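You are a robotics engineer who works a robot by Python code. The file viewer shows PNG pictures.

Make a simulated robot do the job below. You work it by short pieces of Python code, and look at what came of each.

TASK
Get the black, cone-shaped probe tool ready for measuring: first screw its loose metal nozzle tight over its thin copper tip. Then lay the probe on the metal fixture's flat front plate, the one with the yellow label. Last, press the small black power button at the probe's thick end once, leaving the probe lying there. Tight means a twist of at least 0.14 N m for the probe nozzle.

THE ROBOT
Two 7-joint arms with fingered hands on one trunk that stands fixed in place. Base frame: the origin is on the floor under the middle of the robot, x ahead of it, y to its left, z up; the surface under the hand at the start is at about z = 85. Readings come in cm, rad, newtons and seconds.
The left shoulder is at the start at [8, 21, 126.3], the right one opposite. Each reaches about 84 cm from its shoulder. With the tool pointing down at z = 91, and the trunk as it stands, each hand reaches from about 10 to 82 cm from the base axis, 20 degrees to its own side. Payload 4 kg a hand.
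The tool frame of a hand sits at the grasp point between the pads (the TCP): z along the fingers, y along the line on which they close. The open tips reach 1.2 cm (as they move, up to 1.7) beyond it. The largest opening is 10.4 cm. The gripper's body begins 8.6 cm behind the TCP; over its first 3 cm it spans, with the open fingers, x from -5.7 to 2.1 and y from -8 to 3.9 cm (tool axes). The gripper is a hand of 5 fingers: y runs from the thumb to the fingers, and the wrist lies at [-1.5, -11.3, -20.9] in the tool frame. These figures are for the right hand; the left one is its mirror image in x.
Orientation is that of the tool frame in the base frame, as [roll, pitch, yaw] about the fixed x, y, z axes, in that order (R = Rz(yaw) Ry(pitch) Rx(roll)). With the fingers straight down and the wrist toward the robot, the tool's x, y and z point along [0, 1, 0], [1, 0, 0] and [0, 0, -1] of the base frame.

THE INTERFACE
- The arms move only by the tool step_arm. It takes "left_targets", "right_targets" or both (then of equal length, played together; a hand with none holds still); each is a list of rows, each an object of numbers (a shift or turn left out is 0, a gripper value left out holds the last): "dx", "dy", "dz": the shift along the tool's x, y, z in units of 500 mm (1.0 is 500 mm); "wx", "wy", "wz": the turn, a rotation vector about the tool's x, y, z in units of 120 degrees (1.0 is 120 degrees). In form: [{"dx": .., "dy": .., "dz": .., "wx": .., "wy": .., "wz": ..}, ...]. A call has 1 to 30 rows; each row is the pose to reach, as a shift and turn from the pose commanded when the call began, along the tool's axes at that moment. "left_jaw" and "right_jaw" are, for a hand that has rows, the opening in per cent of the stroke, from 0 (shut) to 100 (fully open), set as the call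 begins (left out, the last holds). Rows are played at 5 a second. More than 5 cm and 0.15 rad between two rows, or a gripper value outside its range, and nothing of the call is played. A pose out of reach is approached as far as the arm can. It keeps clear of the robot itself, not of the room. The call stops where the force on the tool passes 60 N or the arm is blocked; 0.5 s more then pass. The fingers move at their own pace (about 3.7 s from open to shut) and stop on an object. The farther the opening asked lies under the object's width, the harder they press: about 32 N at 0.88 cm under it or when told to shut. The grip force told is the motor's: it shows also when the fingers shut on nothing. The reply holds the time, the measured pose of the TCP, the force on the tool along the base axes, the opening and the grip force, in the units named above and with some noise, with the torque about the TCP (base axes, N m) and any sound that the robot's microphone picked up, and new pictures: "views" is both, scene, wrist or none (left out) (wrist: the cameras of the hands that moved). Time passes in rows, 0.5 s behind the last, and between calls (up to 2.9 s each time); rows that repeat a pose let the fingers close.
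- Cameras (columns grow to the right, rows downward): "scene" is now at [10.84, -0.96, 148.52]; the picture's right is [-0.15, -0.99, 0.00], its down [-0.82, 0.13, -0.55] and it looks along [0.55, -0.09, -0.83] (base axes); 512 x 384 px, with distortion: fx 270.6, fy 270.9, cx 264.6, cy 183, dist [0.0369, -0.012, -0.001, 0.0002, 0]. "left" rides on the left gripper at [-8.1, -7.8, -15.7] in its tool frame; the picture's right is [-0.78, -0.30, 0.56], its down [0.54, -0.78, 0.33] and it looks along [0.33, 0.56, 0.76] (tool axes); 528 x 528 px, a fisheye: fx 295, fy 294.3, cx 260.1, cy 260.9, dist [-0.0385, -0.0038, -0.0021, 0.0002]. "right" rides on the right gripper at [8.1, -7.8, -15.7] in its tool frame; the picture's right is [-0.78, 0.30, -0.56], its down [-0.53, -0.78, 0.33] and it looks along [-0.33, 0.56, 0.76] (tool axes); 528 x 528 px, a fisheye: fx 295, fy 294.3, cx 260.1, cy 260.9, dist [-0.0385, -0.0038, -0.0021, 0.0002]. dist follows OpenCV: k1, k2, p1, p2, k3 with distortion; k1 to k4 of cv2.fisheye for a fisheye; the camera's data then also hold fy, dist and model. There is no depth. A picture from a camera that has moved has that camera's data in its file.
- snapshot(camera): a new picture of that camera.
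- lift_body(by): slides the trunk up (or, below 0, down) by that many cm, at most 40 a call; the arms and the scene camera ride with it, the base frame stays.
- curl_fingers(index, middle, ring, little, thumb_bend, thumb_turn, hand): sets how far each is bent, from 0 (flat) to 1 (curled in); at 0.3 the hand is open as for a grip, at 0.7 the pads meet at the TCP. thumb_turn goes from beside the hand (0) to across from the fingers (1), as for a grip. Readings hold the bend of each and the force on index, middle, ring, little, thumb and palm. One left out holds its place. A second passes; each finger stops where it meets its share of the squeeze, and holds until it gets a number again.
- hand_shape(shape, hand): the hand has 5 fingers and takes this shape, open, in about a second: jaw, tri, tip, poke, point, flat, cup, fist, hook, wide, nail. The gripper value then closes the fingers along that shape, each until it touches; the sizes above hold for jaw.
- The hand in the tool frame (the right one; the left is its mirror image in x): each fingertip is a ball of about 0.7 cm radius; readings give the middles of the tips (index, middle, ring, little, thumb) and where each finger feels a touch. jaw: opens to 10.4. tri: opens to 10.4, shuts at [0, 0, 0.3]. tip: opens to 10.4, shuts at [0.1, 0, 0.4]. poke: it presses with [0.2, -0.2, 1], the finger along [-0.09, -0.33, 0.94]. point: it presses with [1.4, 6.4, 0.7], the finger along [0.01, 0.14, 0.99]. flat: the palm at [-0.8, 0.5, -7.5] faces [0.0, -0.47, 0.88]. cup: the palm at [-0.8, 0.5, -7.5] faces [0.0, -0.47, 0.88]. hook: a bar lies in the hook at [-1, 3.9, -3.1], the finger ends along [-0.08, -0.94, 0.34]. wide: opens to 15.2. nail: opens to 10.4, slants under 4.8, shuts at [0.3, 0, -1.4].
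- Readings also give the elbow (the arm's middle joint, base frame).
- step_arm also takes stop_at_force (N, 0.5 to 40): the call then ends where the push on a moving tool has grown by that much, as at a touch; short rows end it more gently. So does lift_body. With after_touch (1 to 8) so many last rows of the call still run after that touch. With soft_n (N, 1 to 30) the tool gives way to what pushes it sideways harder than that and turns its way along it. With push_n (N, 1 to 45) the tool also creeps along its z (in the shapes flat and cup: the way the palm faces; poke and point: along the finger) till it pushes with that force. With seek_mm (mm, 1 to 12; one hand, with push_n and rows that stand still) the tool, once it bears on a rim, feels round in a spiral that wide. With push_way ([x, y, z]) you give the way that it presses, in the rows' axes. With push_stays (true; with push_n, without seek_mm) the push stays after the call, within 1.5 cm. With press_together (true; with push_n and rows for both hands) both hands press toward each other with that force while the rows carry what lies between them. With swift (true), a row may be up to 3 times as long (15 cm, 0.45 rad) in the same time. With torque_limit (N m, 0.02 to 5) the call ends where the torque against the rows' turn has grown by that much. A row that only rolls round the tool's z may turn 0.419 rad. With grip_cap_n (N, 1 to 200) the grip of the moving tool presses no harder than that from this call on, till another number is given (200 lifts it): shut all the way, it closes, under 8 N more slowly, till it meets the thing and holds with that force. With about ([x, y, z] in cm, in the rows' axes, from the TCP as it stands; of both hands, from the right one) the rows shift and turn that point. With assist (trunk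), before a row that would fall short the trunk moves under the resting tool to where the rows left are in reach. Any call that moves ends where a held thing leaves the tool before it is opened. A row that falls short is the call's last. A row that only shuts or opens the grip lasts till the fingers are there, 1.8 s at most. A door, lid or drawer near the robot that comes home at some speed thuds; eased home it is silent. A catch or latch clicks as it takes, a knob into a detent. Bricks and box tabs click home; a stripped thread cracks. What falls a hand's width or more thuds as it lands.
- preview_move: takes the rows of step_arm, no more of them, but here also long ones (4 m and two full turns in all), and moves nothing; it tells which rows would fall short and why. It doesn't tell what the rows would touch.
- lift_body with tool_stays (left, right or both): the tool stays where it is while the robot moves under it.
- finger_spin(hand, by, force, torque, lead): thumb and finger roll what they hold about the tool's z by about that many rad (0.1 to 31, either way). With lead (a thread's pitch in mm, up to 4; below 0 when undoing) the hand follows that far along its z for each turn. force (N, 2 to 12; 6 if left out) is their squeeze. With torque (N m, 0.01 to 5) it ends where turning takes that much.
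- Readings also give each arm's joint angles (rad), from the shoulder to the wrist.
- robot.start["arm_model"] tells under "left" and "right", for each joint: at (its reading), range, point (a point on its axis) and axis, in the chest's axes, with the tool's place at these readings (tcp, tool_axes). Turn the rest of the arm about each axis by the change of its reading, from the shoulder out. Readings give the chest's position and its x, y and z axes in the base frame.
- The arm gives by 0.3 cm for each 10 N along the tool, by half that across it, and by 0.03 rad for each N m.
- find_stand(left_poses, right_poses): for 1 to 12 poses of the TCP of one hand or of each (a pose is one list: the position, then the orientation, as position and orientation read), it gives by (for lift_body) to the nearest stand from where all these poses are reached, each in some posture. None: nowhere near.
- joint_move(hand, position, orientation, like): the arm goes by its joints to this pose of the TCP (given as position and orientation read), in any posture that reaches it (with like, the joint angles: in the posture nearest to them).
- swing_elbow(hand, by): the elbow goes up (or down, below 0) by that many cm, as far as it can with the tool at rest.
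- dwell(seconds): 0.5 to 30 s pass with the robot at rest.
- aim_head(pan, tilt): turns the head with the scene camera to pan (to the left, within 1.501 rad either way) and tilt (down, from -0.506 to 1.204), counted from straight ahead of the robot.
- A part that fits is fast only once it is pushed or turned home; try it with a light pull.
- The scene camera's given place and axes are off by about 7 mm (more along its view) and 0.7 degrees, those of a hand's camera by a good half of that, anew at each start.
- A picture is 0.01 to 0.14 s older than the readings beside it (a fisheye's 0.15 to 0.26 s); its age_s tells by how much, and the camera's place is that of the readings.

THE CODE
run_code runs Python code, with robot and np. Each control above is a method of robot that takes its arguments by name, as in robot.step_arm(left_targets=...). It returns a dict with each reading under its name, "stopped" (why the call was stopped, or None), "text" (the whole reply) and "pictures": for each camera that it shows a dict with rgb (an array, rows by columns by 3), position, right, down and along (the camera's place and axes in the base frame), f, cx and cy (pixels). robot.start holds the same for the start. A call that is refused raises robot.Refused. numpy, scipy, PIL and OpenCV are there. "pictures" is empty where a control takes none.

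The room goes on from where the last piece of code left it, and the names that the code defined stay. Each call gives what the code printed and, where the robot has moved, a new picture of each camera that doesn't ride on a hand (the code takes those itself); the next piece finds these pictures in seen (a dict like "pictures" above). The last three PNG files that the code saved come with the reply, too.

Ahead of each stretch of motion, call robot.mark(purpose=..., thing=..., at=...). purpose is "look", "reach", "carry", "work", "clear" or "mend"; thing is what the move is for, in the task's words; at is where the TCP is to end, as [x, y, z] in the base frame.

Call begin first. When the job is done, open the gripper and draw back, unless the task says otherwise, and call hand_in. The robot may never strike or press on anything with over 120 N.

Request:
begin()

```text
The code runs in /workdir/runs/start0.
time_s: 0.0
left_position: [50.61, 34.12, 125.96]
left_orientation: [-3.139, 0.003, 1.572]
left_contact_force: [-0.6, 0.3, 1.4]
left_wrist_torque: [-0.01, 0.0, 0.01]
left_width: 10.36
left_gripper_force: 0.0
left_shape: jaw
left_bend: [0.3, 0.3, 0.3, 0.3, 0.3, 0.97]
left_finger forces: [0.0, 0.0, 0.0, 0.0, 0.1, 0.1]
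left_fingertips: [[-0.56, 5.73, 0.33], [1.12, 5.9, 0.34], [2.9, 5.98, -0.06], [4.32, 5.69, -1.86], [0.04, -5.89, 0.24]]
left_joint angles: [0.836, 1.44, -0.494, 1.553, 0.969, -2.016, 0.248]
left_elbow: [27.09, 43.63, 120.42]
right_position: [47.95, -8.04, 115.73]
right_orientation: [-3.139, 0.003, 1.572]
right_contact_force: [-0.1, -1.1, 0.9]
right_wrist_torque: [0.0, -0.05, -0.05]
right_width: 10.35
right_gripper_force: 0.1
right_shape: jaw
right_bend: [0.3, 0.3, 0.3, 0.3, 0.3, 0.97]
right_finger forces: [0.0, 0.1, 0.0, 0.0, 0.0, 0.0]
right_fingertips: [[0.6, 5.77, 0.29], [-1.14, 5.91, 0.42], [-2.82, 5.9, 0.01], [-4.3, 5.64, -1.92], [-0.03, -5.88, 0.19]]
right_joint angles: [-0.817, 1.059, 0.52, 1.883, -0.766, -2.014, -0.251]
right_elbow: [24.55, -1.86, 110.42]
trunk travel left (down, up): [-63.8, 20.2]
chest position: [0.31, 0.15, 126.32]
chest axes: [[1.0, -0.0002, -0.0026], [0.0002, 1.0, -0.0014], [0.0026, 0.0014, 1.0]]
head pan, tilt: [-0.154, 0.983]
at 0 s; pictures: scene
```

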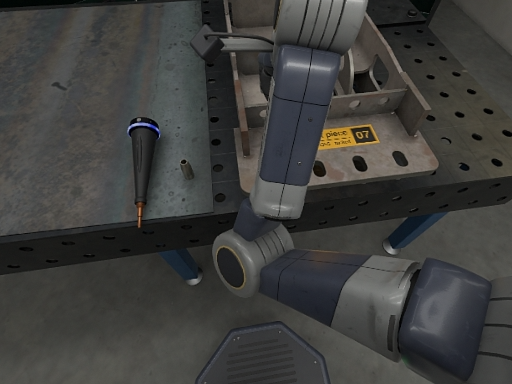

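```python
import cv2, json
from PIL import Image
print(robot.start.keys())
print(robot.start['arm_model'])
p=robot.start['pictures']['scene']
print({k:v for k,v in p.items() if k!='rgb'})
def save(rgb,name,box=None,s=1):
    im=Image.fromarray(rgb)
    if box: im=im.crop(box)
    im=im.resize((int(im.width*s),int(im.height*s)),Image.BICUBIC)
    im.save(name)
save(p['rgb'],'a.png',(100,100,230,240),7)
L=robot.snapshot(camera='left'); R=robot.snapshot(camera='right')
print(L['text'])
save(L['pictures']['left']['rgb'],'l.png',s=2)
save(R['pictures']['right']['rgb'],'r.png',s=2)
```

```text
dict_keys(['stopped', 'text', 'time_s', 'left_position', 'left_orientation', 'left_contact_force', 'left_wrist_torque', 'left_width', 'left_gripper_force', 'left_shape', 'left_bend', 'left_finger forces', 'left_fingertips', 'left_joint angles', 'left_elbow', 'right_position', 'right_orientation', 'right_contact_force', 'right_wrist_torque', 'right_width', 'right_gripper_force', 'right_shape', 'right_bend', 'right_finger forces', 'right_fingertips', 'right_joint angles', 'right_elbow', 'trunk travel left (down, up)', 'chest position', 'chest axes', 'head pan, tilt', 'pictures', 'arm_model'])
{'left': {'at': [0.83566, 1.44025, -0.4948, 1.55387, 0.96831, -2.01498, 0.24714], 'range': [[-1.8675, 1.8675], [-1.15192, 2.16421], [-2.56563, 2.56563], [0.03491, 2.56563], [-2.86234, 2.86234], [-2.00713, 2.00713], [-3.00197, 3.00197]], 'point': [[7.65, 20.82, 7.06], [7.67, 20.83, 0.06], [13.65, 27.45, -1.09], [26.77, 43.36, -5.51], [29.66, 39.75, 3.14], [38.59, 35.22, 20.91], [42.82, 35.23, 15.33]], 'axis': [[-0.0026, -0.0014, 1.0], [0.7418, -0.6706, 0.001], [-0.6653, -0.7356, 0.1275], [0.6126, -0.6354, -0.47], [-0.4379, 0.2222, -0.8711], [-0.195, -0.9694, -0.1492], [-0.6042, -0.0011, 0.7968]], 'slides':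 [False, False, False, False, False, False, False], 'tcp': [50.0, 33.75, 0.02], 'tool_axes': [[0.0, 1.0, 0.0014], [1.0, 0.0, 0.003], [0.003, 0.0014, -1.0]]}, 'right': {'at': [-0.81647, 1.05941, 0.52081, 1.88269, -0.7669, -2.01481, -0.25168], 'range': [[-1.8675, 1.8675], [-1.15192, 2.16421], [-2.56563, 2.56563], [0.03491, 2.56563], [-2.86234, 2.86234], [-2.00713, 2.00713], [-3.00197, 3.00197]], 'point': [[7.65, -21.18, 7.0], [7.67, -21.17, 0.0], [13.05, -15.45, -4.38], [24.32, -2.03, -16.12], [26.97, -5.39, -7.3], [35.87, -10.0, 10.47], [40.1, -9.99, 4.89]], 'axis': [[0.0026, 0.0014, -1.0], [0.7287, -0.6849, 0.001], [0.5985, 0.6361, -0.487], [0.4664, -0.7709, -0.4338], [0.4363, -0.2261, 0.8709], [-0.1981, -0.9683, -0.1522], [0.6052, 0.0013, -0.7961]], 'slides': [False, False, False, False, False, False, False], 'tcp': [47.3, -8.47, -10.41], 'tool_axes': [[-0.0001, 1.0, 0.0015], [1.0, 0.0001, 0.0043], [0.0043, 0.0015, -1.0]]}}
{'position': array([ 10.84,  -0.96, 148.52]), 'right': array([-0.1538, -0.9881,  0.0018]), 'down': array([-0.8232,  0.1271, -0.5534]), 'along': array([ 0.5466, -0.0866, -0.8329]), 'f': 270.6, 'cx': 264.6, 'cy': 183.0, 'fy': 270.9, 'dist': array([ 0.0369, -0.012 , -0.001 ,  0.0002,  0.    ]), 'model': 'radial', 'age_s': 0.047}
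taken
at 0 s; pictures: a.png, l.png, r.png
```

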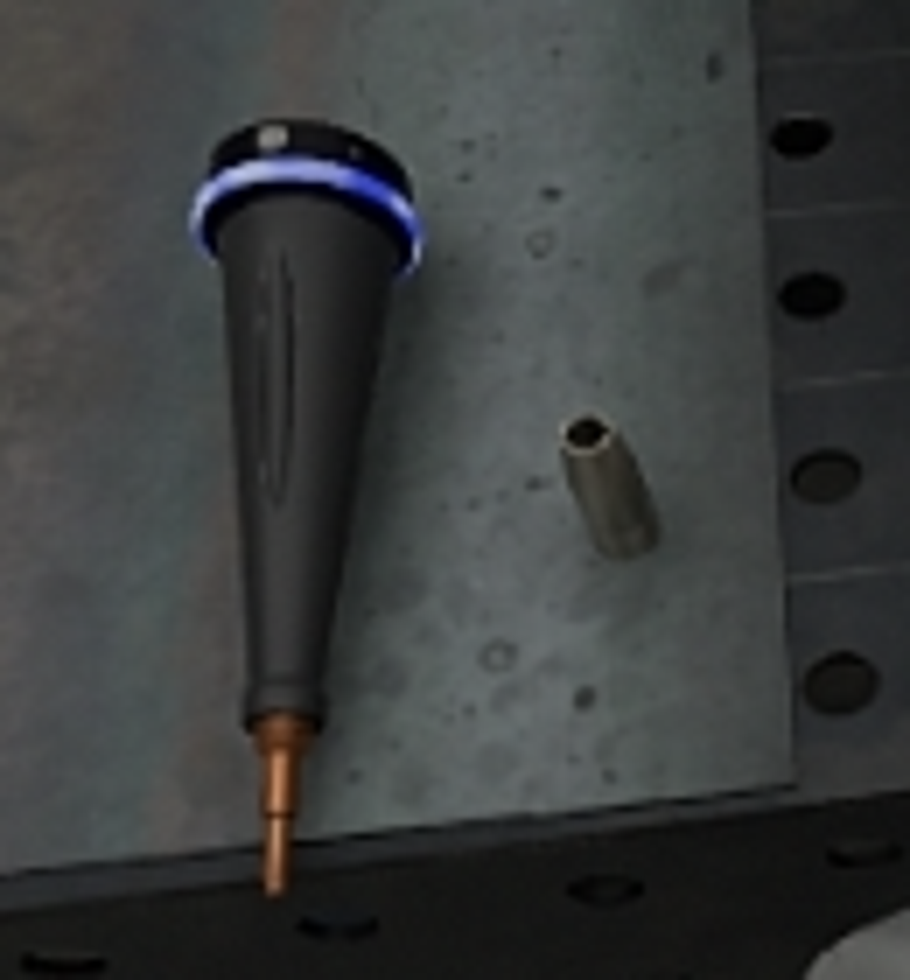

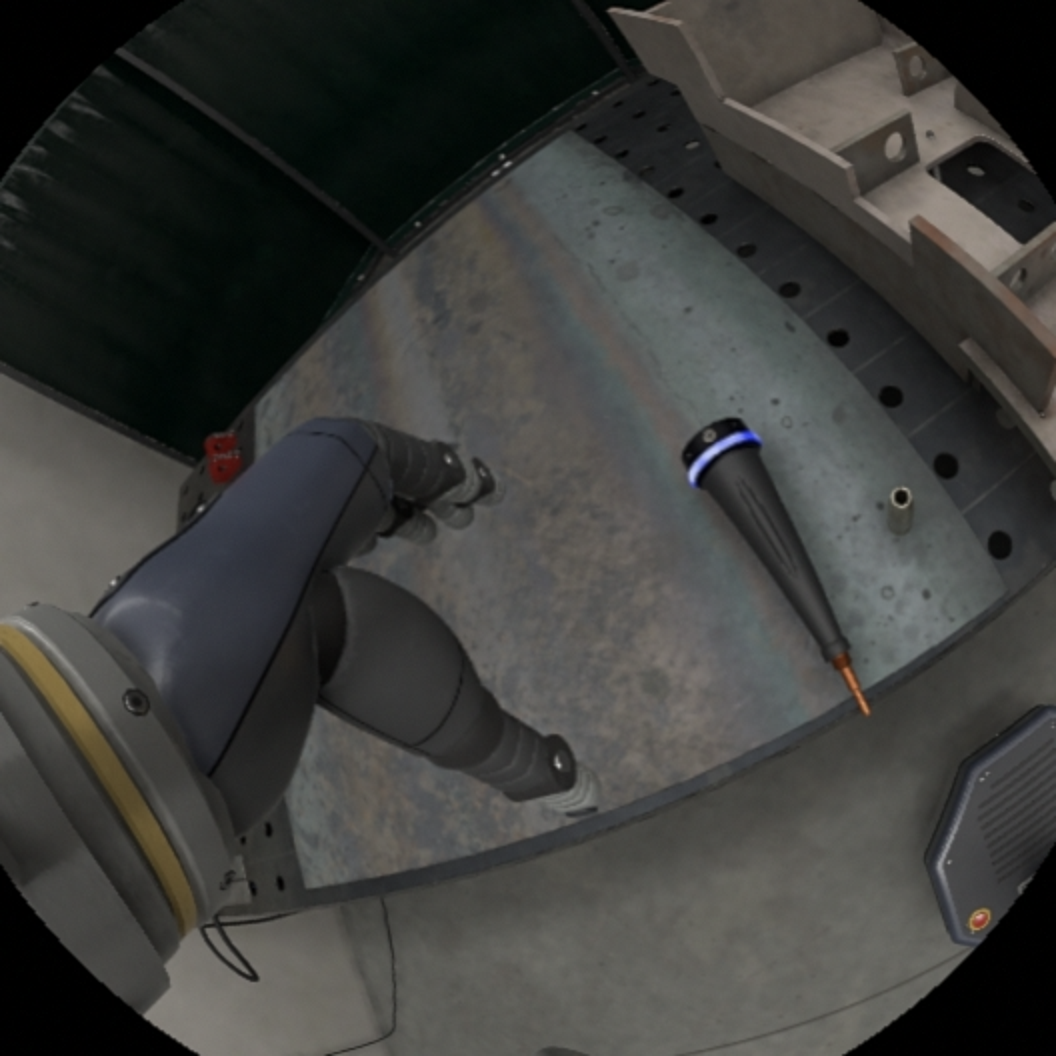

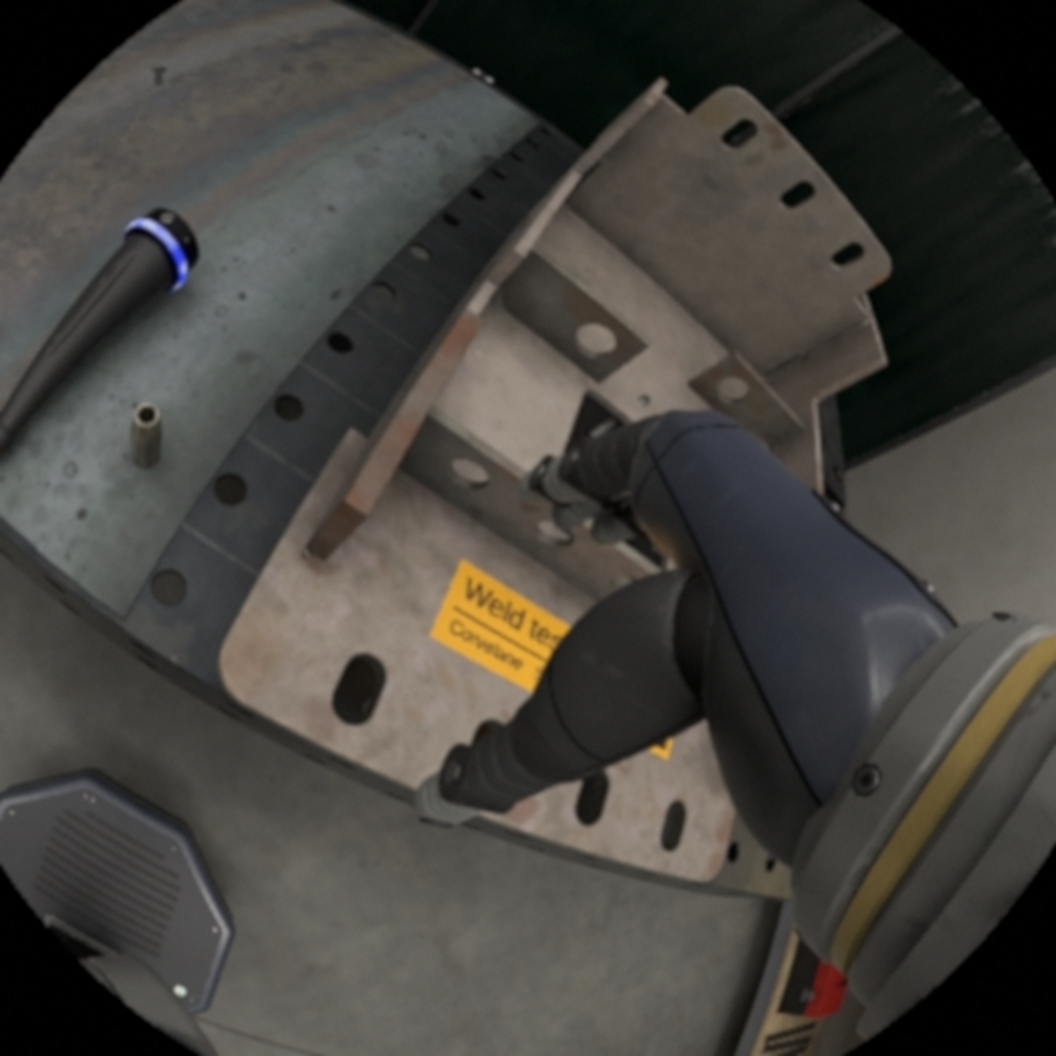

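```python
from scipy.spatial.transform import Rotation as Rot
from PIL import ImageDraw
S0=robot.start['pictures']['scene']; L0=L['pictures']['left']; R0=R['pictures']['right']
for c in (L0,R0): print({k:v for k,v in c.items() if k!='rgb'})
def Kmat(c): return np.array([[c['f'],0,c['cx']],[0,c.get('fy',c['f']),c['cy']],[0,0,1.]])
def Rc(c): return np.array([c['right'],c['down'],c['along']]).T
def ray(c,uv):
    uv=np.array(uv,float).reshape(-1,1,2)
    if 'fish' in c['model']: n=cv2.fisheye.undistortPoints(uv,Kmat(c),np.array(c['dist'],float).reshape(4,1))
    else: n=cv2.undistortPoints(uv,Kmat(c),np.array(c['dist'],float))
    d=Rc(c)@np.array([n[0,0,0],n[0,0,1],1.]); return np.array(c['position'],float), d/np.linalg.norm(d)
def proj(c,P):
    P=np.array(P,float).reshape(-1,3); X=(P-np.array(c['position']))@Rc(c)
    if 'fish' in c['model']:
        r=np.hypot(X[:,0],X[:,1]); th=np.arctan2(r,X[:,2]); k=c['dist']
        td=th*(1+k[0]*th**2+k[1]*th**4+k[2]*th**6+k[3]*th**8); s=td/np.maximum(r,1e-9)
        return np.c_[c['f']*X[:,0]*s+c['cx'],c['fy']*X[:,1]*s+c['cy']]
    uv,_=cv2.projectPoints(X.reshape(-1,1,3),np.zeros(3),np.zeros(3),Kmat(c),np.array(c['dist'],float)); return uv.reshape(-1,2)
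def onz(c,uv,z):
    o,d=ray(c,uv); return o+d*(z-o[2])/d[2]
def tri(obs):
    A=np.zeros((3,3));b=np.zeros(3);rs=[]
    for c,uv in obs:
        o,d=ray(c,uv);M=np.eye(3)-np.outer(d,d);A+=M;b+=M@o;rs.append((o,M))
    P=np.linalg.solve(A,b); return P.round(2),[round(float(np.linalg.norm(M@(P-o))),2) for o,M in rs]
def crop(c,name,box,s,gamma=1.0,pts=None,grid=10):
    rgb=(255*(c['rgb']/255.)**gamma).astype(np.uint8)
    im=Image.fromarray(rgb).crop(box); im=im.resize((int(im.width*s),int(im.height*s)),Image.BICUBIC)
    d=ImageDraw.Draw(im)
    if grid:
        for x in range(-(-box[0]//grid)*grid,box[2],grid):
            X=(x-box[0]+.5)*s; d.line([(X,0),(X,8)],fill='yellow'); d.text((X+2,8),str(x),fill='yellow')
        for y in range(-(-box[1]//grid)*grid,box[3],grid):
            Y=(y-box[1]+.5)*s; d.line([(0,Y),(8,Y)],fill='yellow'); d.text((10,Y-5),str(y),fill='yellow')
    if pts is not None:
        for u,v in pts:
            X=(u-box[0]+.5)*s;Y=(v-box[1]+.5)*s; d.ellipse([X-1.5,Y-1.5,X+1.5,Y+1.5],fill='red')
    im.save(name); return im
crop(S0,'a.png',(110,105,210,235),8,0.6)
crop(L0,'l.png',(330,195,470,370),6,0.6)
crop(R0,'r.png',(0,90,130,245),7,0.6)
```

```text
{'position': array([ 43.  ,  26.12, 141.76]), 'right': array([-0.2984, -0.7772, -0.554 ]), 'down': array([-0.7764,  0.5352, -0.3327]), 'along': array([ 0.5551,  0.3308, -0.7631]), 'f': 295.0, 'cx': 260.1, 'cy': 260.9, 'fy': 294.3, 'dist': array([-0.0385, -0.0038, -0.0021,  0.0002]), 'model': 'fisheye', 'age_s': 0.19}
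{'position': array([4.0190e+01, 2.0000e-02, 1.3137e+02]), 'right': array([ 0.2956, -0.7762,  0.5569]), 'down': array([-0.7772, -0.5343, -0.3322]), 'along': array([ 0.5555, -0.3347, -0.7612]), 'f': 295.0, 'cx': 260.1, 'cy': 260.9, 'fy': 294.3, 'dist': array([-0.0385, -0.0038, -0.0021,  0.0002]), 'model': 'fisheye', 'age_s': 0.191}
at 0 s; pictures: a.png, l.png, r.png
```

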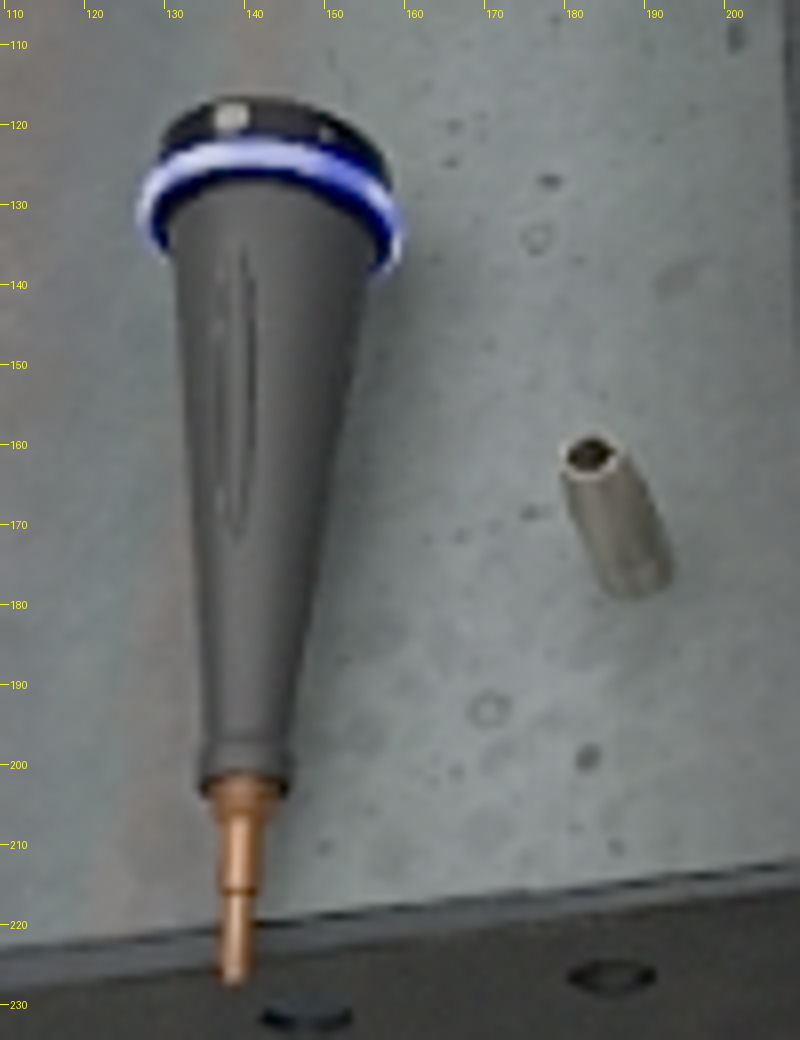

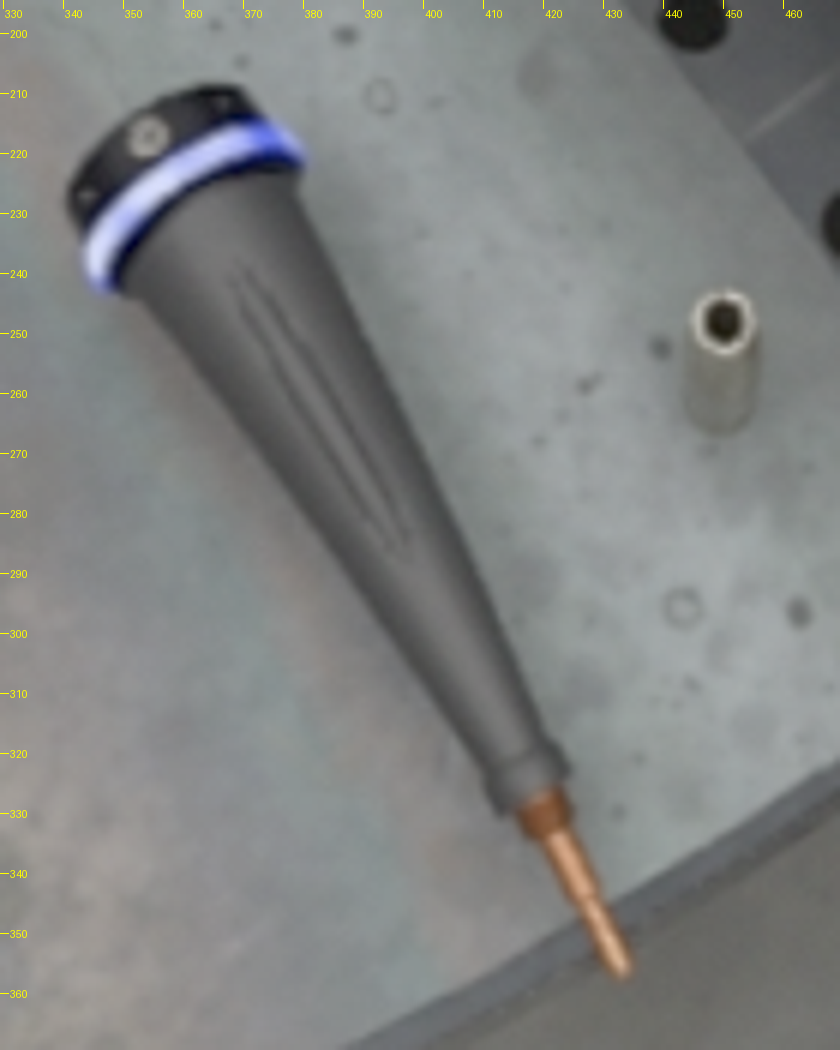

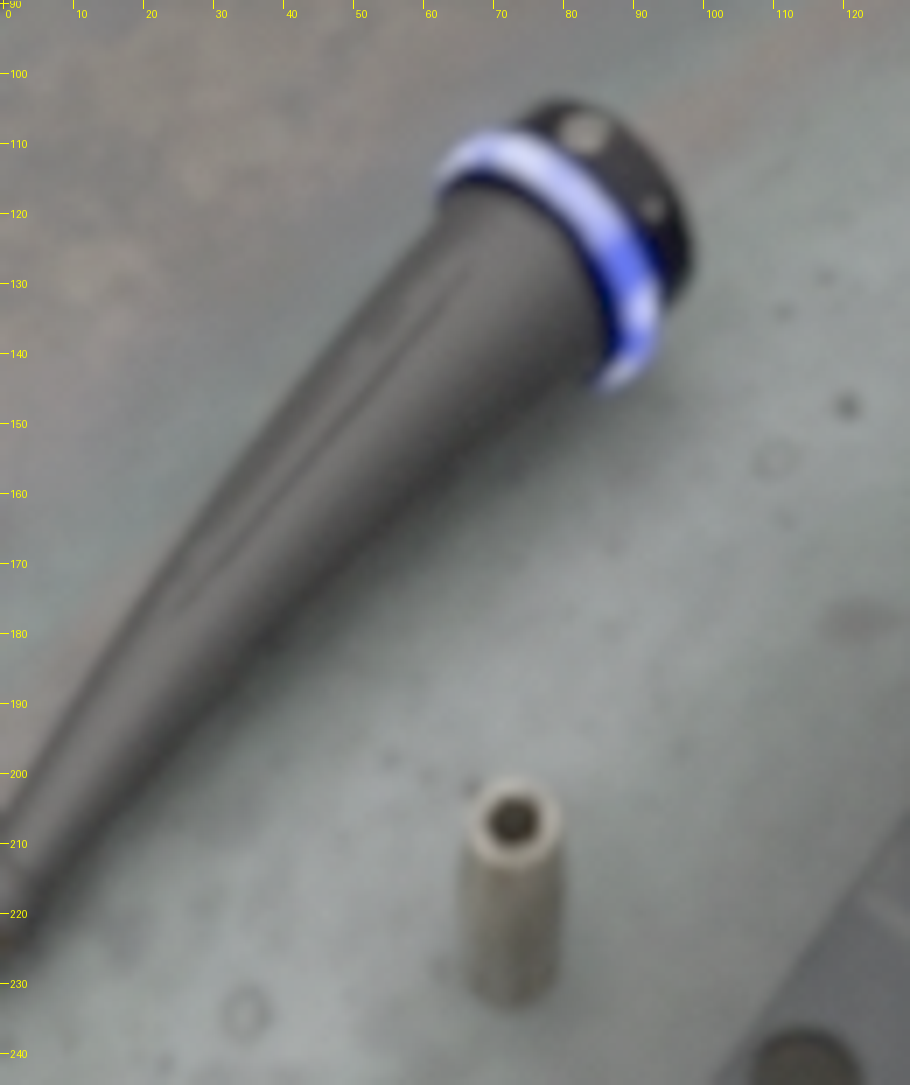

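```python
print('noz top',tri([(S0,(183.2,161.2)),(L0,(450.1,248.0)),(R0,(72.9,206.8))]))
print('noz top LR',tri([(L0,(450.1,248.0)),(R0,(72.9,206.8))]))
print('button',tri([(S0,(138.4,119)),(L0,(354.1,217.2)),(R0,(83.4,108.4))]))
print('tip',tri([(S0,(138.8,227)),(L0,(433.2,356.7))]))
print('ring spot',tri([(S0,(170.6,193.2)),(L0,(443.5,295.7)),(R0,(34.8,234.5))]))
print('dark spot',tri([(S0,(178.2,127)),(L0,(387.2,200.3)),(R0,(120.6,147.5))]))
print('ring spot2',tri([(S0,(176.5,134)),(L0,(393.2,210.5)),(R0,(110.3,155))]))
crop(S0,'a.png',(200,60,460,240),4,0.8,grid=20)
crop(R0,'r.png',(90,190,400,460),3.4,0.8,grid=20)
crop(L0,'l.png',(290,0,528,320),3.2,0.8,grid=20)
```

```text
noz top (array([58.44, 13.51, 91.47]), [0.05, 0.26, 0.28])
noz top LR (array([58.43, 13.53, 91.49]), [0.27, 0.27])
button (array([73.64, 25.48, 93.74]), [0.14, 0.19, 0.33])
tip (array([44.41, 25.77, 84.85]), [0.22, 0.22])
ring spot (array([53.26, 18.39, 84.83]), [0.04, 0.32, 0.3])
dark spot (array([77.84, 16.8 , 85.26]), [0.18, 0.2, 0.35])
ring spot2 (array([74.75, 17.2 , 85.36]), [0.12, 0.22, 0.33])
at 0 s; pictures: a.png, r.png, l.png
```

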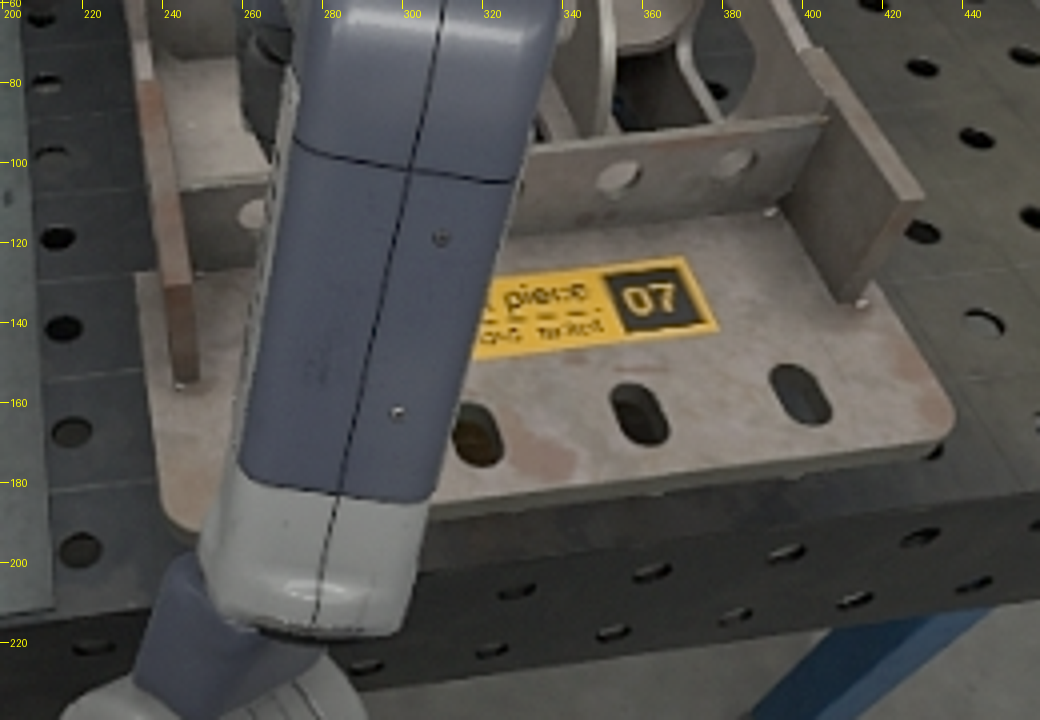

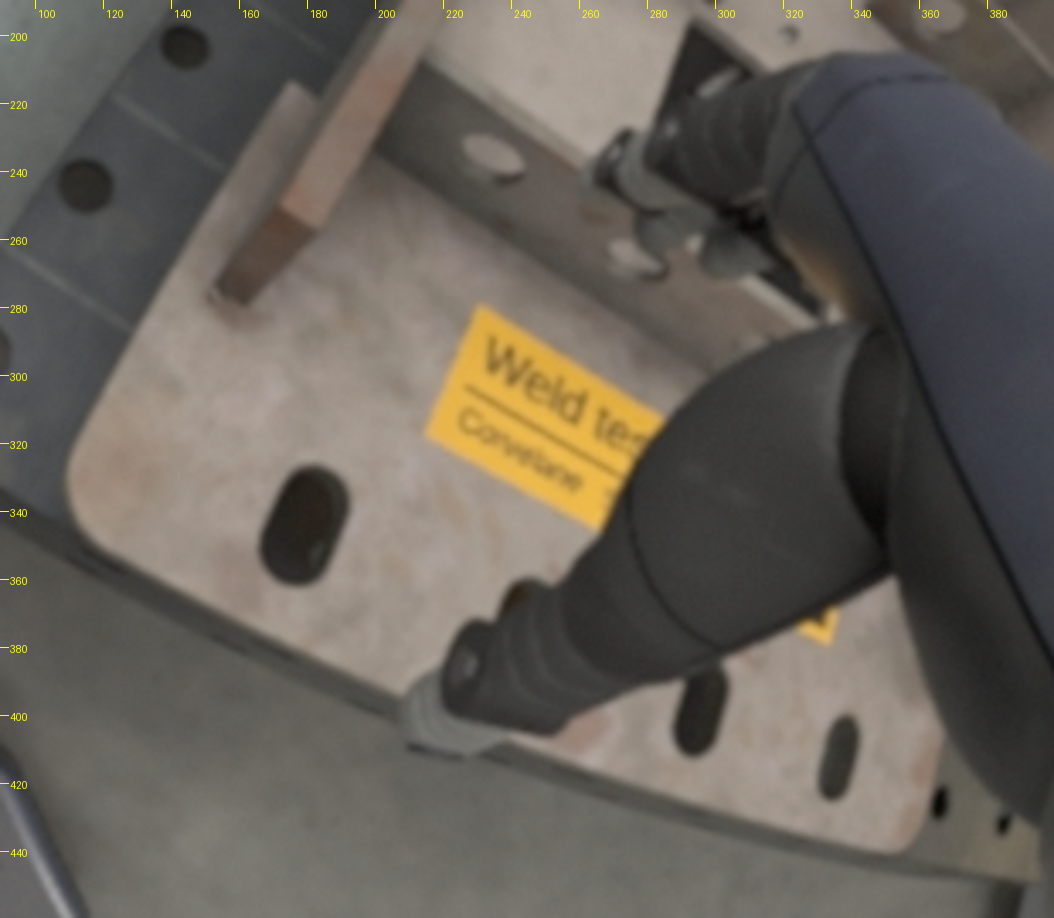

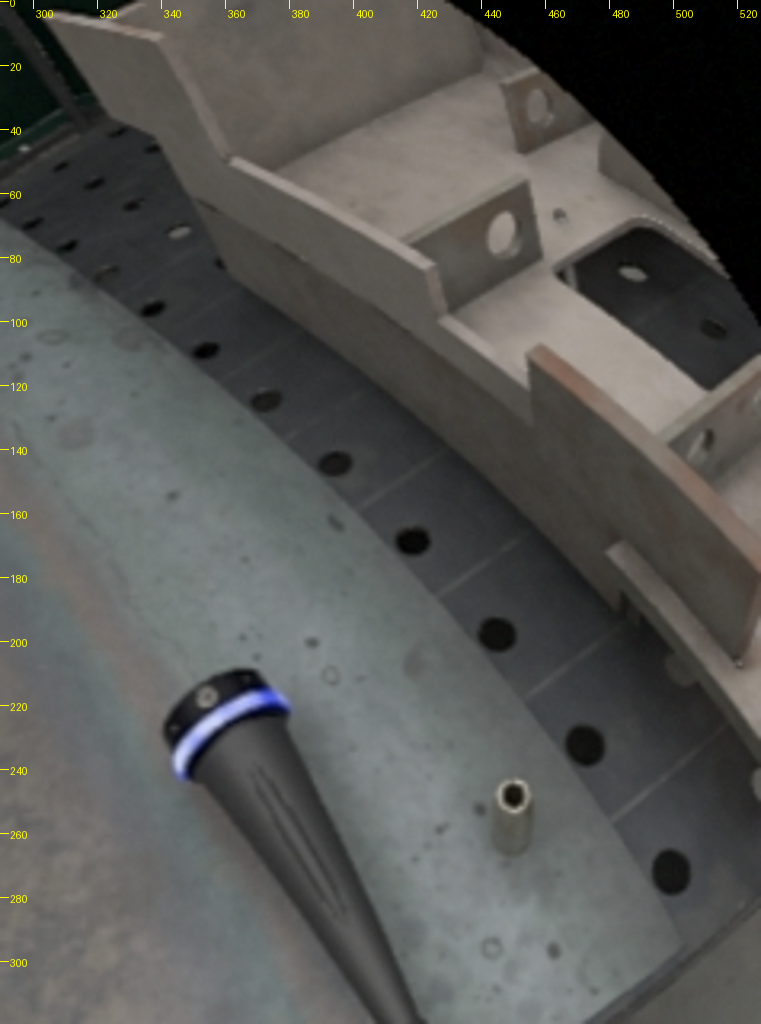

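```python
obs={
'weld':[(S0,(244.3,156.3)),(L0,(520.5,207))],
'label_nr':[(S0,(378.8,142)),(R0,(333.5,379))],
'slot3':[(S0,(359.5,163)),(R0,(295.5,397))],
'slot4':[(S0,(399.7,158)),(R0,(336,412.5))],
'corner':[(S0,(233.3,127.5)),(L0,(483.5,168.5)),(R0,(175.5,213.5))],
'h1':[(S0,(213.8,119)),(L0,(418.5,168.6)),(R0,(169.5,171))],
'h2':[(S0,(215.5,141.5)),(L0,(444.7,198)),(R0,(143.8,203.3))],
'h3':[(S0,(217.5,167.3)),(L0,(472.2,232.5)),(R0,(114.7,244.3))],
'h4':[(S0,(219.7,197)),(L0,(499.3,272)),(R0,(83.8,293.5))],
'ribtop':[(S0,(240.3,130.5)),(R0,(172,250.5))],
'ribtop2':[(S0,(234.3,79.7)),(L0,(454.5,110.5)),(R0,(231,156))],
'noz':[(S0,(183.2,161.2)),(L0,(450.1,248.0)),(R0,(72.9,206.8))],
'button':[(S0,(138.4,119)),(L0,(354.1,217.2)),(R0,(83.4,108.4))],
'tip':[(S0,(138.8,227)),(L0,(433.2,356.7))],
's1':[(S0,(170.6,193.2)),(L0,(443.5,295.7)),(R0,(34.8,234.5))],
's2':[(S0,(178.2,127)),(L0,(387.2,200.3)),(R0,(120.6,147.5))],
's3':[(S0,(176.5,134)),(L0,(393.2,210.5)),(R0,(110.3,155))],
's4':[(S0,(183,199.3)),(L0,(462.6,296.5)),(R0,(40.3,256.5))],
}
for k,v in obs.items(): print(k,tri(v))
from scipy.optimize import least_squares
def adj(c,x):
    d=dict(c); Rm=Rot.from_rotvec(x[3:6]).as_matrix()
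    d['position']=np.array(c['position'])+Rc(c)@x[:3]
    M=Rc(c)@Rm
    d['right'],d['down'],d['along']=M[:,0],M[:,1],M[:,2]; return d
cams=[S0,L0,R0]; keys=list(obs)
def idx(c): return [i for i,k in enumerate(cams) if k is c][0]
def res(x):
    cs=[adj(c,x[6*i:6*i+6]) for i,c in enumerate(cams)]; r=[]
    P=x[18:].reshape(-1,3)
    for j,k in enumerate(keys):
        for c,uv in obs[k]: r+=list((proj(cs[idx(c)],P[j])[0]-uv)/0.5)
    for i,s in enumerate([1,.55,.55]):
        r+=list(x[6*i:6*i+3]/(0.45*s))+list(x[6*i+3:6*i+6]/(0.008*s))
    zs=[P[keys.index(k)][2] for k in('s1','s2','s3','s4')]; r+=list((np.array(zs)-np.mean(zs))/0.03)
    r.append((np.mean(zs)-85)/0.4)
    zs=[P[keys.index(k)][2] for k in('h1','h2','h3','h4')]; r+=list((np.array(zs)-np.mean(zs))/0.03)
    return np.array(r)
x0=np.r_[np.zeros(18),np.concatenate([tri(obs[k])[0] for k in keys])]
sol=least_squares(res,x0,loss='soft_l1'); print(sol.cost); print(sol.x[:18].reshape(3,6).round(4))
for k,P in zip(keys,sol.x[18:].reshape(-1,3)): print(k,P.round(2))
CAL={'scene':sol.x[:6],'left':sol.x[6:12],'right':sol.x[12:18]}
S0c,L0c,R0c=[adj(c,sol.x[6*i:6*i+6]) for i,c in enumerate(cams)]
```

```text
weld (array([55.57, -2.73, 94.06]), [0.02, 0.02])
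label_nr (array([ 54.85, -38.7 ,  93.98]), [0.09, 0.09])
slot3 (array([ 49.13, -31.41,  93.55]), [0.15, 0.15])
slot4 (array([ 49.  , -42.01,  93.65]), [0.15, 0.15])
corner (array([64.81, -0.78, 95.79]), [0.24, 0.47, 0.34])
h1 (array([80.61,  5.4 , 84.49]), [0.24, 0.13, 0.34])
h2 (array([70.62,  5.43, 84.36]), [0.23, 0.14, 0.31])
h3 (array([60.56,  5.4 , 84.19]), [0.16, 0.21, 0.33])
h4 (array([50.37,  5.39, 84.11]), [0.1, 0.28, 0.34])
ribtop (array([ 54.71,  -2.27, 104.23]), [0.07, 0.07])
ribtop2 (array([ 74.06,  -2.45, 103.1 ]), [0.44, 0.07, 0.49])
noz (array([58.44, 13.51, 91.47]), [0.05, 0.26, 0.28])
button (array([73.64, 25.48, 93.74]), [0.14, 0.19, 0.33])
tip (array([44.41, 25.77, 84.85]), [0.22, 0.22])
s1 (array([53.26, 18.39, 84.83]), [0.04, 0.32, 0.3])
s2 (array([77.84, 16.8 , 85.26]), [0.18, 0.2, 0.35])
s3 (array([74.75, 17.2 , 85.36]), [0.12, 0.22, 0.33])
s4 (array([50.91, 15.12, 84.69]), [0.04, 0.34, 0.31])
13.55981591874139
[[-1.893e-01 -3.457e-01  5.347e-01 -5.500e-03  7.000e-04 -3.300e-03]
 [-1.100e-03  2.389e-01 -2.479e-01 -1.700e-03  3.000e-04  4.000e-04]
 [ 1.112e-01 -5.270e-02  4.960e-02 -1.200e-03  1.300e-03  2.700e-03]]
weld [55.16 -2.55 94.36]
label_nr [ 54.5  -37.97  94.67]
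slot3 [ 48.97 -30.94  94.05]
slot4 [ 48.78 -41.26  94.29]
corner [64.57 -0.7  96.05]
h1 [80.67  5.37 84.15]
h2 [70.57  5.4  84.15]
h3 [60.42  5.39 84.15]
h4 [50.23  5.39 84.15]
ribtop [ 55.11  -2.34 103.71]
ribtop2 [ 73.81  -2.41 103.08]
noz [58.38 13.49 91.36]
button [73.82 25.54 93.31]
tip [44.13 25.7  85.03]
s1 [53.17 18.36 84.78]
s2 [78.01 16.82 84.79]
s3 [74.99 17.23 84.79]
s4 [50.79 15.08 84.78]
at 0 s; pictures: none, as the robot has not moved
```

```python
def px(box,s,pts): return [(box[0]+x/s-.5,box[1]+y/s-.5) for x,y in pts]
def linedist(c,uv,A,a):
    o,d=ray(c,uv); n=np.cross(d,a); n/=np.linalg.norm(n); r=(A-o)@n
    t=np.linalg.lstsq(np.c_[a,-d],o-A,rcond=None)[0]; return t[0],r
bS=(110,105);bL=(330,195);bR=(0,90)
cone=[(S0c,px(bS,8,[(173,270),(185,450),(197,620),(204,720),(366,290),(338,450),(311,620),(294,720)])),
      (L0c,px(bL,6,[(150,305),(270,470),(380,615),(480,755),(303,205),(380,370),(465,560),(538,725)])),
      (R0c,px(bR,7,[(425,235),(300,380),(170,565),(20,785),(570,385),(400,520),(230,690),(60,885)]))]
ring=[(S0c,px(bS,8,[(136,212),(405,238)])),(L0c,px(bL,6,[(91,283),(304,155)])),(R0c,px(bR,7,[(443,163),(632,382)]))]
tipc=[(S0c,px(bS,8,[(235,975),(238,890)])),(L0c,px(bL,6,[(621,968),(587,898)]))]
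def axis(x):
    A=np.array([44.13,x[0],x[1]]); a=np.array([1,x[2],x[3]]); return A,a/np.linalg.norm(a)
def r2(x):
    A,a=axis(x); r=[]
    for c,ps in cone:
        for p in ps:
            t,d=linedist(c,p,A,a); r.append(abs(d)-(x[4]+x[5]*t))
    for c,ps in ring:
        for p in ps:
            t,d=linedist(c,p,A,a); r.append(abs(d)-x[6])
    for c,ps in tipc:
        for p in ps: r.append(linedist(c,p,A,a)[1])
    return r
s=least_squares(r2,[25.7,85,0,.15,.5,.1,4.8]); print(s.x.round(3),np.std(s.fun))
A0,a0=axis(s.x); print(A0,a0,np.degrees(np.arcsin(a0[2])))
for nm,grp in (('cone',cone),('ring',ring)):
  for c,ps in grp: print(nm,[tuple(np.round(linedist(c,p,A0,a0),2)) for p in ps])
for nm,c,ps in [('neck',S0c,px(bS,8,[(199,780),(294,780),(200,750)])),('thread',S0c,px(bS,8,[(213,790),(279,790),(215,805),(274,808)])),('tip1',S0c,px(bS,8,[(220,870),(262,870)])),('tip2',S0c,px(bS,8,[(221,950),(252,950)])),
  ('neckL',L0c,px(bL,6,[(497,812),(571,772),(484,780)])),('threadL',L0c,px(bL,6,[(515,812),(563,790),(526,834),(573,812)])),('headL',L0c,px(bL,6,[(68,200),(246,92)])),('headR',R0c,px(bR,7,[(530,108),(683,292)]))]:
    print(nm,[tuple(float(v) for v in np.round(linedist(c,p,A0,a0),2)) for p in ps])
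B=np.array([73.82,25.54,93.31]); t=(B-A0)@a0; print('button t',t,'radial',B-A0-t*a0)
N=np.array([58.38,13.49,84.78]); up=np.array([0,0,1.])
for c,ps in [(S0c,px(bS,8,[(561,465),(621,447),(570,510),(642,480),(598,580),(674,560)])),(L0c,px(bL,6,[(691,322),(757,322),(685,350),(762,350),(683,400),(759,400),(706,322),(742,322)])),(R0c,px(bR,7,[(468,820),(560,820),(460,890),(567,890),(463,965),(560,965),(487,820),(540,820)]))]:
    print([tuple(float(v) for v in np.round(linedist(c,p,N,up),2)) for p in ps])
```

```text
[ 2.5639e+01  8.5348e+01 -2.0000e-03  1.2500e-01  2.5500e-01  1.0800e-01
  4.4280e+00] 0.10165301022562229
[44.13       25.63895514 85.34761706] [ 0.99226946 -0.00193909  0.12408687] 7.128026598577722
cone [(np.float64(26.26), np.float64(3.18)), (np.float64(18.86), np.float64(2.41)), (np.float64(12.33), np.float64(1.7)), (np.float64(8.69), np.float64(1.3)), (np.float64(26.32), np.float64(-3.16)), (np.float64(19.35), np.float64(-2.4)), (np.float64(12.53), np.float64(-1.75)), (np.float64(8.78), np.float64(-1.37))]
cone [(np.float64(27.1), np.float64(3.04)), (np.float64(20.02), np.float64(2.43)), (np.float64(14.03), np.float64(1.66)), (np.float64(8.47), np.float64(0.98)), (np.float64(27.0), np.float64(-3.26)), (np.float64(20.8), np.float64(-2.41)), (np.float64(14.03), np.float64(-1.6)), (np.float64(8.29), np.float64(-1.09))]
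cone [(np.float64(26.78), np.float64(3.14)), (np.float64(21.53), np.float64(2.65)), (np.float64(15.78), np.float64(1.84)), (np.float64(9.25), np.float64(1.34)), (np.float64(27.24), np.float64(-3.27)), (np.float64(21.11), np.float64(-2.33)), (np.float64(14.76), np.float64(-1.76)), (np.float64(8.24), np.float64(-1.19))]
ring [(np.float64(28.5), np.float64(4.48)), (np.float64(28.79), np.float64(-4.46))]
ring [(np.float64(28.89), np.float64(4.38)), (np.float64(28.41), np.float64(-4.27))]
ring [(np.float64(28.41), np.float64(4.43)), (np.float64(28.62), np.float64(-4.55))]
neck [(6.56, 1.33), (6.61, -1.45), (7.61, 1.36)]
thread [(6.22, 0.91), (6.26, -1.02), (5.7, 0.82), (5.62, -0.9)]
tip1 [(3.47, 0.56), (3.47, -0.64)]
tip2 [(0.81, 0.39), (0.79, -0.48)]
neckL [(6.62, 1.33), (6.44, -1.32), (7.72, 1.23)]
threadL [(6.31, 0.82), (6.09, -0.84), (5.52, 0.83), (5.32, -0.8)]
headL [(32.02, 3.53), (31.58, -3.87)]
headR [(31.53, 3.95), (31.69, -3.67)]
button t 30.44869942682874 radial [-0.52331466 -0.0399123   4.18409921]
[(6.48, 0.97), (6.35, -1.02), (4.18, 1.28), (4.41, -1.28), (0.06, 1.34), (-0.35, -1.34)]
[(6.46, 1.04), (6.85, -1.1), (4.17, 1.24), (4.7, -1.35), (-0.43, 1.3), (0.23, -1.45), (6.45, 0.56), (6.66, -0.61)]
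[(6.78, 1.07), (6.73, -1.08), (3.66, 1.26), (3.58, -1.39), (-0.21, 1.23), (-0.32, -1.35), (6.71, 0.62), (6.68, -0.62)]
at 0 s; pictures: none, as the robot has not moved
```

```python
AM=robot.start['arm_model']; last=robot.start
def chestT(r=None):
    r=r or last; return np.array(r['chest position']),np.array(r['chest axes']).T
def fk(h,q,dz=0,full=False):
    m=AM[h]; Rm=np.eye(3); t=np.zeros(3); pts=[]
    for i in range(7):
        p=np.array(m['point'][i]); a=np.array(m['axis'][i]); a=a/np.linalg.norm(a)
        pts.append(Rm@p+t)
        Ri=Rot.from_rotvec(a*(q[i]-m['at'][i])).as_matrix()
        t=Rm@(p-Ri@p)+t; Rm=Rm@Ri
    c,C=chestT(); c=c+[0,0,dz]
    P=C@(Rm@np.array(m['tcp'])+t)+c; Rt=C@Rm@np.array(m['tool_axes']).T
    if full: return P,Rt,[C@p+c for p in pts]
    return P,Rt
def ik(h,P,Rt,q0,dz=0,wm=0.03):
    rg=np.array(AM[h]['range']); mid=rg.mean(1); half=(rg[:,1]-rg[:,0])/2
    def f(q):
        p,r=fk(h,q,dz); return np.r_[(p-P),20*Rot.from_matrix(r@Rt.T).as_rotvec(),0.02*(q-q0),wm*3*((q-mid)/half)**3]
    s=least_squares(f,np.clip(q0,rg[:,0]+1e-3,rg[:,1]-1e-3),bounds=(rg[:,0],rg[:,1])); return s.x,np.linalg.norm(s.fun[:6])
def frame(z,y=None,x=None):
    z=np.array(z,float); z/=np.linalg.norm(z)
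    if y is not None:
        y=np.array(y,float); y=y-z*(y@z); y/=np.linalg.norm(y); x=np.cross(y,z)
    else:
        x=np.array(x,float); x=x-z*(x@z); x/=np.linalg.norm(x); y=np.cross(z,x)
    return np.c_[x,y,z]
def pose(h,r=None):
    r=r or last; return np.array(r[h+'_position'],float),Rot.from_euler('xyz',r[h+'_orientation']).as_matrix()
def show(h,P,Rt,q0,dz=0):
    q,e=ik(h,np.array(P,float),Rt,np.array(q0),dz); pts=fk(h,q,dz,True)[2]
    print(h,np.round(P,1),'q',q.round(2),'err',round(e,2),'elbow',pts[3].round(0),'wrist',pts[5].round(0)); return q
np.set_printoptions(suppress=True,linewidth=160)
a0=np.array([np.cos(np.radians(7.7)),-0.002,np.sin(np.radians(7.7))]); A0=np.array([44.13,25.64,85.27])
RgL=frame(np.cross(a0,[0,-1,0]),x=a0); PgL=A0+20*a0+0.3*RgL[:,2]; print(RgL.round(2),PgL)
qL=show('left',PgL,RgL,last['left_joint angles'])
d=np.radians
for yaw in (20,45,70,90):
    qR=show('right',[58.4,13.5,89.3],frame([0,0,-1],y=[np.cos(d(yaw)),np.sin(d(yaw)),0]),last['right_joint angles'])
for psi in (-40,-60,-90):
    show('left',[52,13,101],frame([np.cos(d(psi)),np.sin(d(psi)),0],x=[0,0,-1]),qL)
for z in (127,119):
  for yaw in (30,60,90,115):
    show('right',[52,13,z],frame([0,0,-1],y=[np.cos(d(yaw)),np.sin(d(yaw)),0]),qR)
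```

```text
[[ 0.99 -0.    0.13]
 [-0.   -1.    0.  ]
 [ 0.13 -0.   -0.99]] [63.98985985 25.6        87.65242875]
left [64.  25.6 87.7] q [ 0.31  1.22 -0.49  0.11  1.14 -1.42 -2.01] err 0.01 elbow [ 34.  30. 114.] wrist [ 63.  37. 109.]
right [58.4 13.5 89.3] q [-0.87  0.86  0.55  0.9  -0.47 -1.03  0.11] err 0.0 elbow [ 21.  -4. 105.] wrist [ 48.   8. 110.]
right [58.4 13.5 89.3] q [-0.79  0.9   0.63  0.86 -0.17 -1.07 -0.53] err 0.0 elbow [ 23.  -4. 106.] wrist [ 51.   4. 110.]
right [58.4 13.5 89.3] q [-0.67  1.03  0.72  0.64 -0.04 -1.19 -1.07] err 0.0 elbow [ 27.  -5. 110.] wrist [ 56.   2. 110.]
right [58.4 13.5 89.3] q [-0.51  1.21  0.82  0.24 -0.12 -1.22 -1.42] err 0.0 elbow [ 31.  -6. 115.] wrist [ 60.   2. 110.]
left [ 52  13 101] q [ 0.6  -0.3  -0.56  1.8   1.62 -0.1  -0.21] err 0.0 elbow [-1. 16. 98.] wrist [29. 18. 99.]
left [ 52  13 101] q [ 0.56 -0.14 -0.33  1.72  1.5  -0.64  0.04] err 0.0 elbow [ 3. 18. 97.] wrist [ 32.  25. 100.]
left [ 52  13 101] q [ 0.62  0.25 -0.3   1.36  1.64 -1.24  0.03] err 0.0 elbow [12. 25. 97.] wrist [ 41.  34. 100.]
right [ 52  13 127] q [-1.13  1.71  0.9   1.09 -1.09 -1.63 -0.36] err 0.0 elbow [ 19.   7. 129.] wrist [ 43.   6. 148.]
right [ 52  13 127] q [-1.    1.79  1.04  0.99 -0.9  -1.75 -0.85] err 0.0 elbow [ 22.   5. 132.] wrist [ 48.   2. 148.]
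right [ 52  13 127] q [-0.25  1.71 -0.64  0.68  1.31 -1.73 -0.64] err 0.0 elbow [ 37. -15. 129.] wrist [ 54.   2. 148.]
right [ 52  13 127] q [-0.47  1.91  0.6   0.07  0.07 -1.89 -1.33] err 0.01 elbow [ 33.  -7. 135.] wrist [ 58.   3. 148.]
right [ 52  13 119] q [-1.2   1.54  0.99  1.25 -1.04 -1.53 -0.43] err 0.0 elbow [ 17.   7. 124.] wrist [ 43.   6. 140.]
right [ 52  13 119] q [-1.09  1.65  1.16  1.16 -0.91 -1.64 -0.98] err 0.0 elbow [ 20.   6. 128.] wrist [ 48.   2. 140.]
right [ 52  13 119] q [-0.16  1.51 -0.74  0.87  1.34 -1.62 -0.62] err 0.0 elbow [ 38. -18. 123.] wrist [ 54.   2. 140.]
right [ 52  13 119] q [-0.31  1.62 -0.63  0.47  1.36 -1.81 -1.18] err 0.0 elbow [ 37. -13. 126.] wrist [ 58.   3. 140.]
at 0 s; pictures: none, as the robot has not moved
```

```python
from scipy.spatial.transform import Slerp
from math import comb
def bez(ps,s):
    n=len(ps)-1; return sum(comb(n,i)*s**i*(1-s)**(n-i)*np.array(p,float) for i,p in enumerate(ps))
def ease(u): return 0.75*(0.5-0.5*np.cos(np.pi*u))+0.25*u
def sm(u): u=np.clip(u,0,1); return 0.5*u+0.5*u*u*(3-2*u)
def path(h,P,Rt=None,via=(),n=10,rs=(0,1),win=(0,1),start=None):
    P0,R_0=start or pose(h); Rt=R_0 if Rt is None else Rt
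    rv=Rot.from_matrix(R_0.T@Rt).as_rotvec(); out=[]
    for i in range(1,n+1):
        s=ease(np.clip((i/n-win[0])/(win[1]-win[0]),0,1))
        u=s if rs==(0,1) else sm((s-rs[0])/(rs[1]-rs[0]))
        out.append((bez([P0,*via,P],s),R_0@Rot.from_rotvec(rv*u).as_matrix()))
    return out
def rows(h,ps,check=True):
    P0,R_0=pose(h); out=[]; pp,pr=P0,R_0; md=ma=0
    for P,Rt in ps:
        dd=R_0.T@(P-P0)/50; w=Rot.from_matrix(R_0.T@Rt).as_rotvec()/np.radians(120)
        out.append(dict(zip(('dx','dy','dz','wx','wy','wz'),map(float,np.r_[dd,w]))))
        md=max(md,np.linalg.norm(P-pp)); ma=max(ma,Rot.from_matrix(pr.T@Rt).magnitude()); pp,pr=P,Rt
    if check: print(h,'max step %.2f cm %.3f rad'%(md,ma))
    return out
def do(r,quiet=False):
    global last
    last=r
    if not quiet: print(r['text'])
    return r
def snap(c): return robot.snapshot(camera=c)['pictures'][c]
def down(yaw): return frame([0,0,-1],y=[np.cos(np.radians(yaw)),np.sin(np.radians(yaw)),0])
rr=rows('right',path('right',[58.38,13.49,95],down(45),via=[(58.4,13.5,115)],n=16,rs=(0,.85)))
print(robot.preview_move(right_targets=rr)['text'])
lr=rows('left',path('left',PgL,RgL,via=[PgL-20*RgL[:,2]],n=24,rs=(0,.8)))
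print(robot.preview_move(left_targets=lr)['text'])
ps=path('right',[58.38,13.49,89.3],down(45),via=[(58.4,13.5,115)],n=10)
ps+=path('right',[50,9,127],down(50),via=[(58.4,13.5,110)],n=10,start=ps[-1])
ps+=path('right',[50,9,118],down(50),n=3,start=ps[-1])
ps+=path('right',[50,9,118],down(10),n=3,start=ps[-1])
print(robot.preview_move(right_targets=rows('right',ps))['text'])
```

```text
right max step 2.93 cm 0.102 rad
every row is in reach
right fingertips at the last pose, as now bent (base frame): [[62.0, 17.8, 94.8], [63.3, 16.7, 94.7], [64.5, 15.5, 95.1], [65.4, 14.3, 97.0], [54.1, 9.1, 94.9]]
left max step 2.47 cm 0.144 rad
every row is in reach
left fingertips at the last pose, as now bent (base frame): [[63.4, 19.7, 87.3], [65.1, 19.6, 87.5], [66.7, 19.5, 88.1], [67.9, 19.8, 90.2], [64.0, 31.4, 87.6]]
right max step 5.51 cm 0.320 rad
every row is in reach
right fingertips at the last pose, as now bent (base frame): [[55.5, 10.4, 117.8], [55.8, 8.7, 117.7], [56.1, 7.0, 118.1], [56.2, 5.5, 120.0], [44.0, 7.7, 117.8]]
at 0 s; pictures: scene
```

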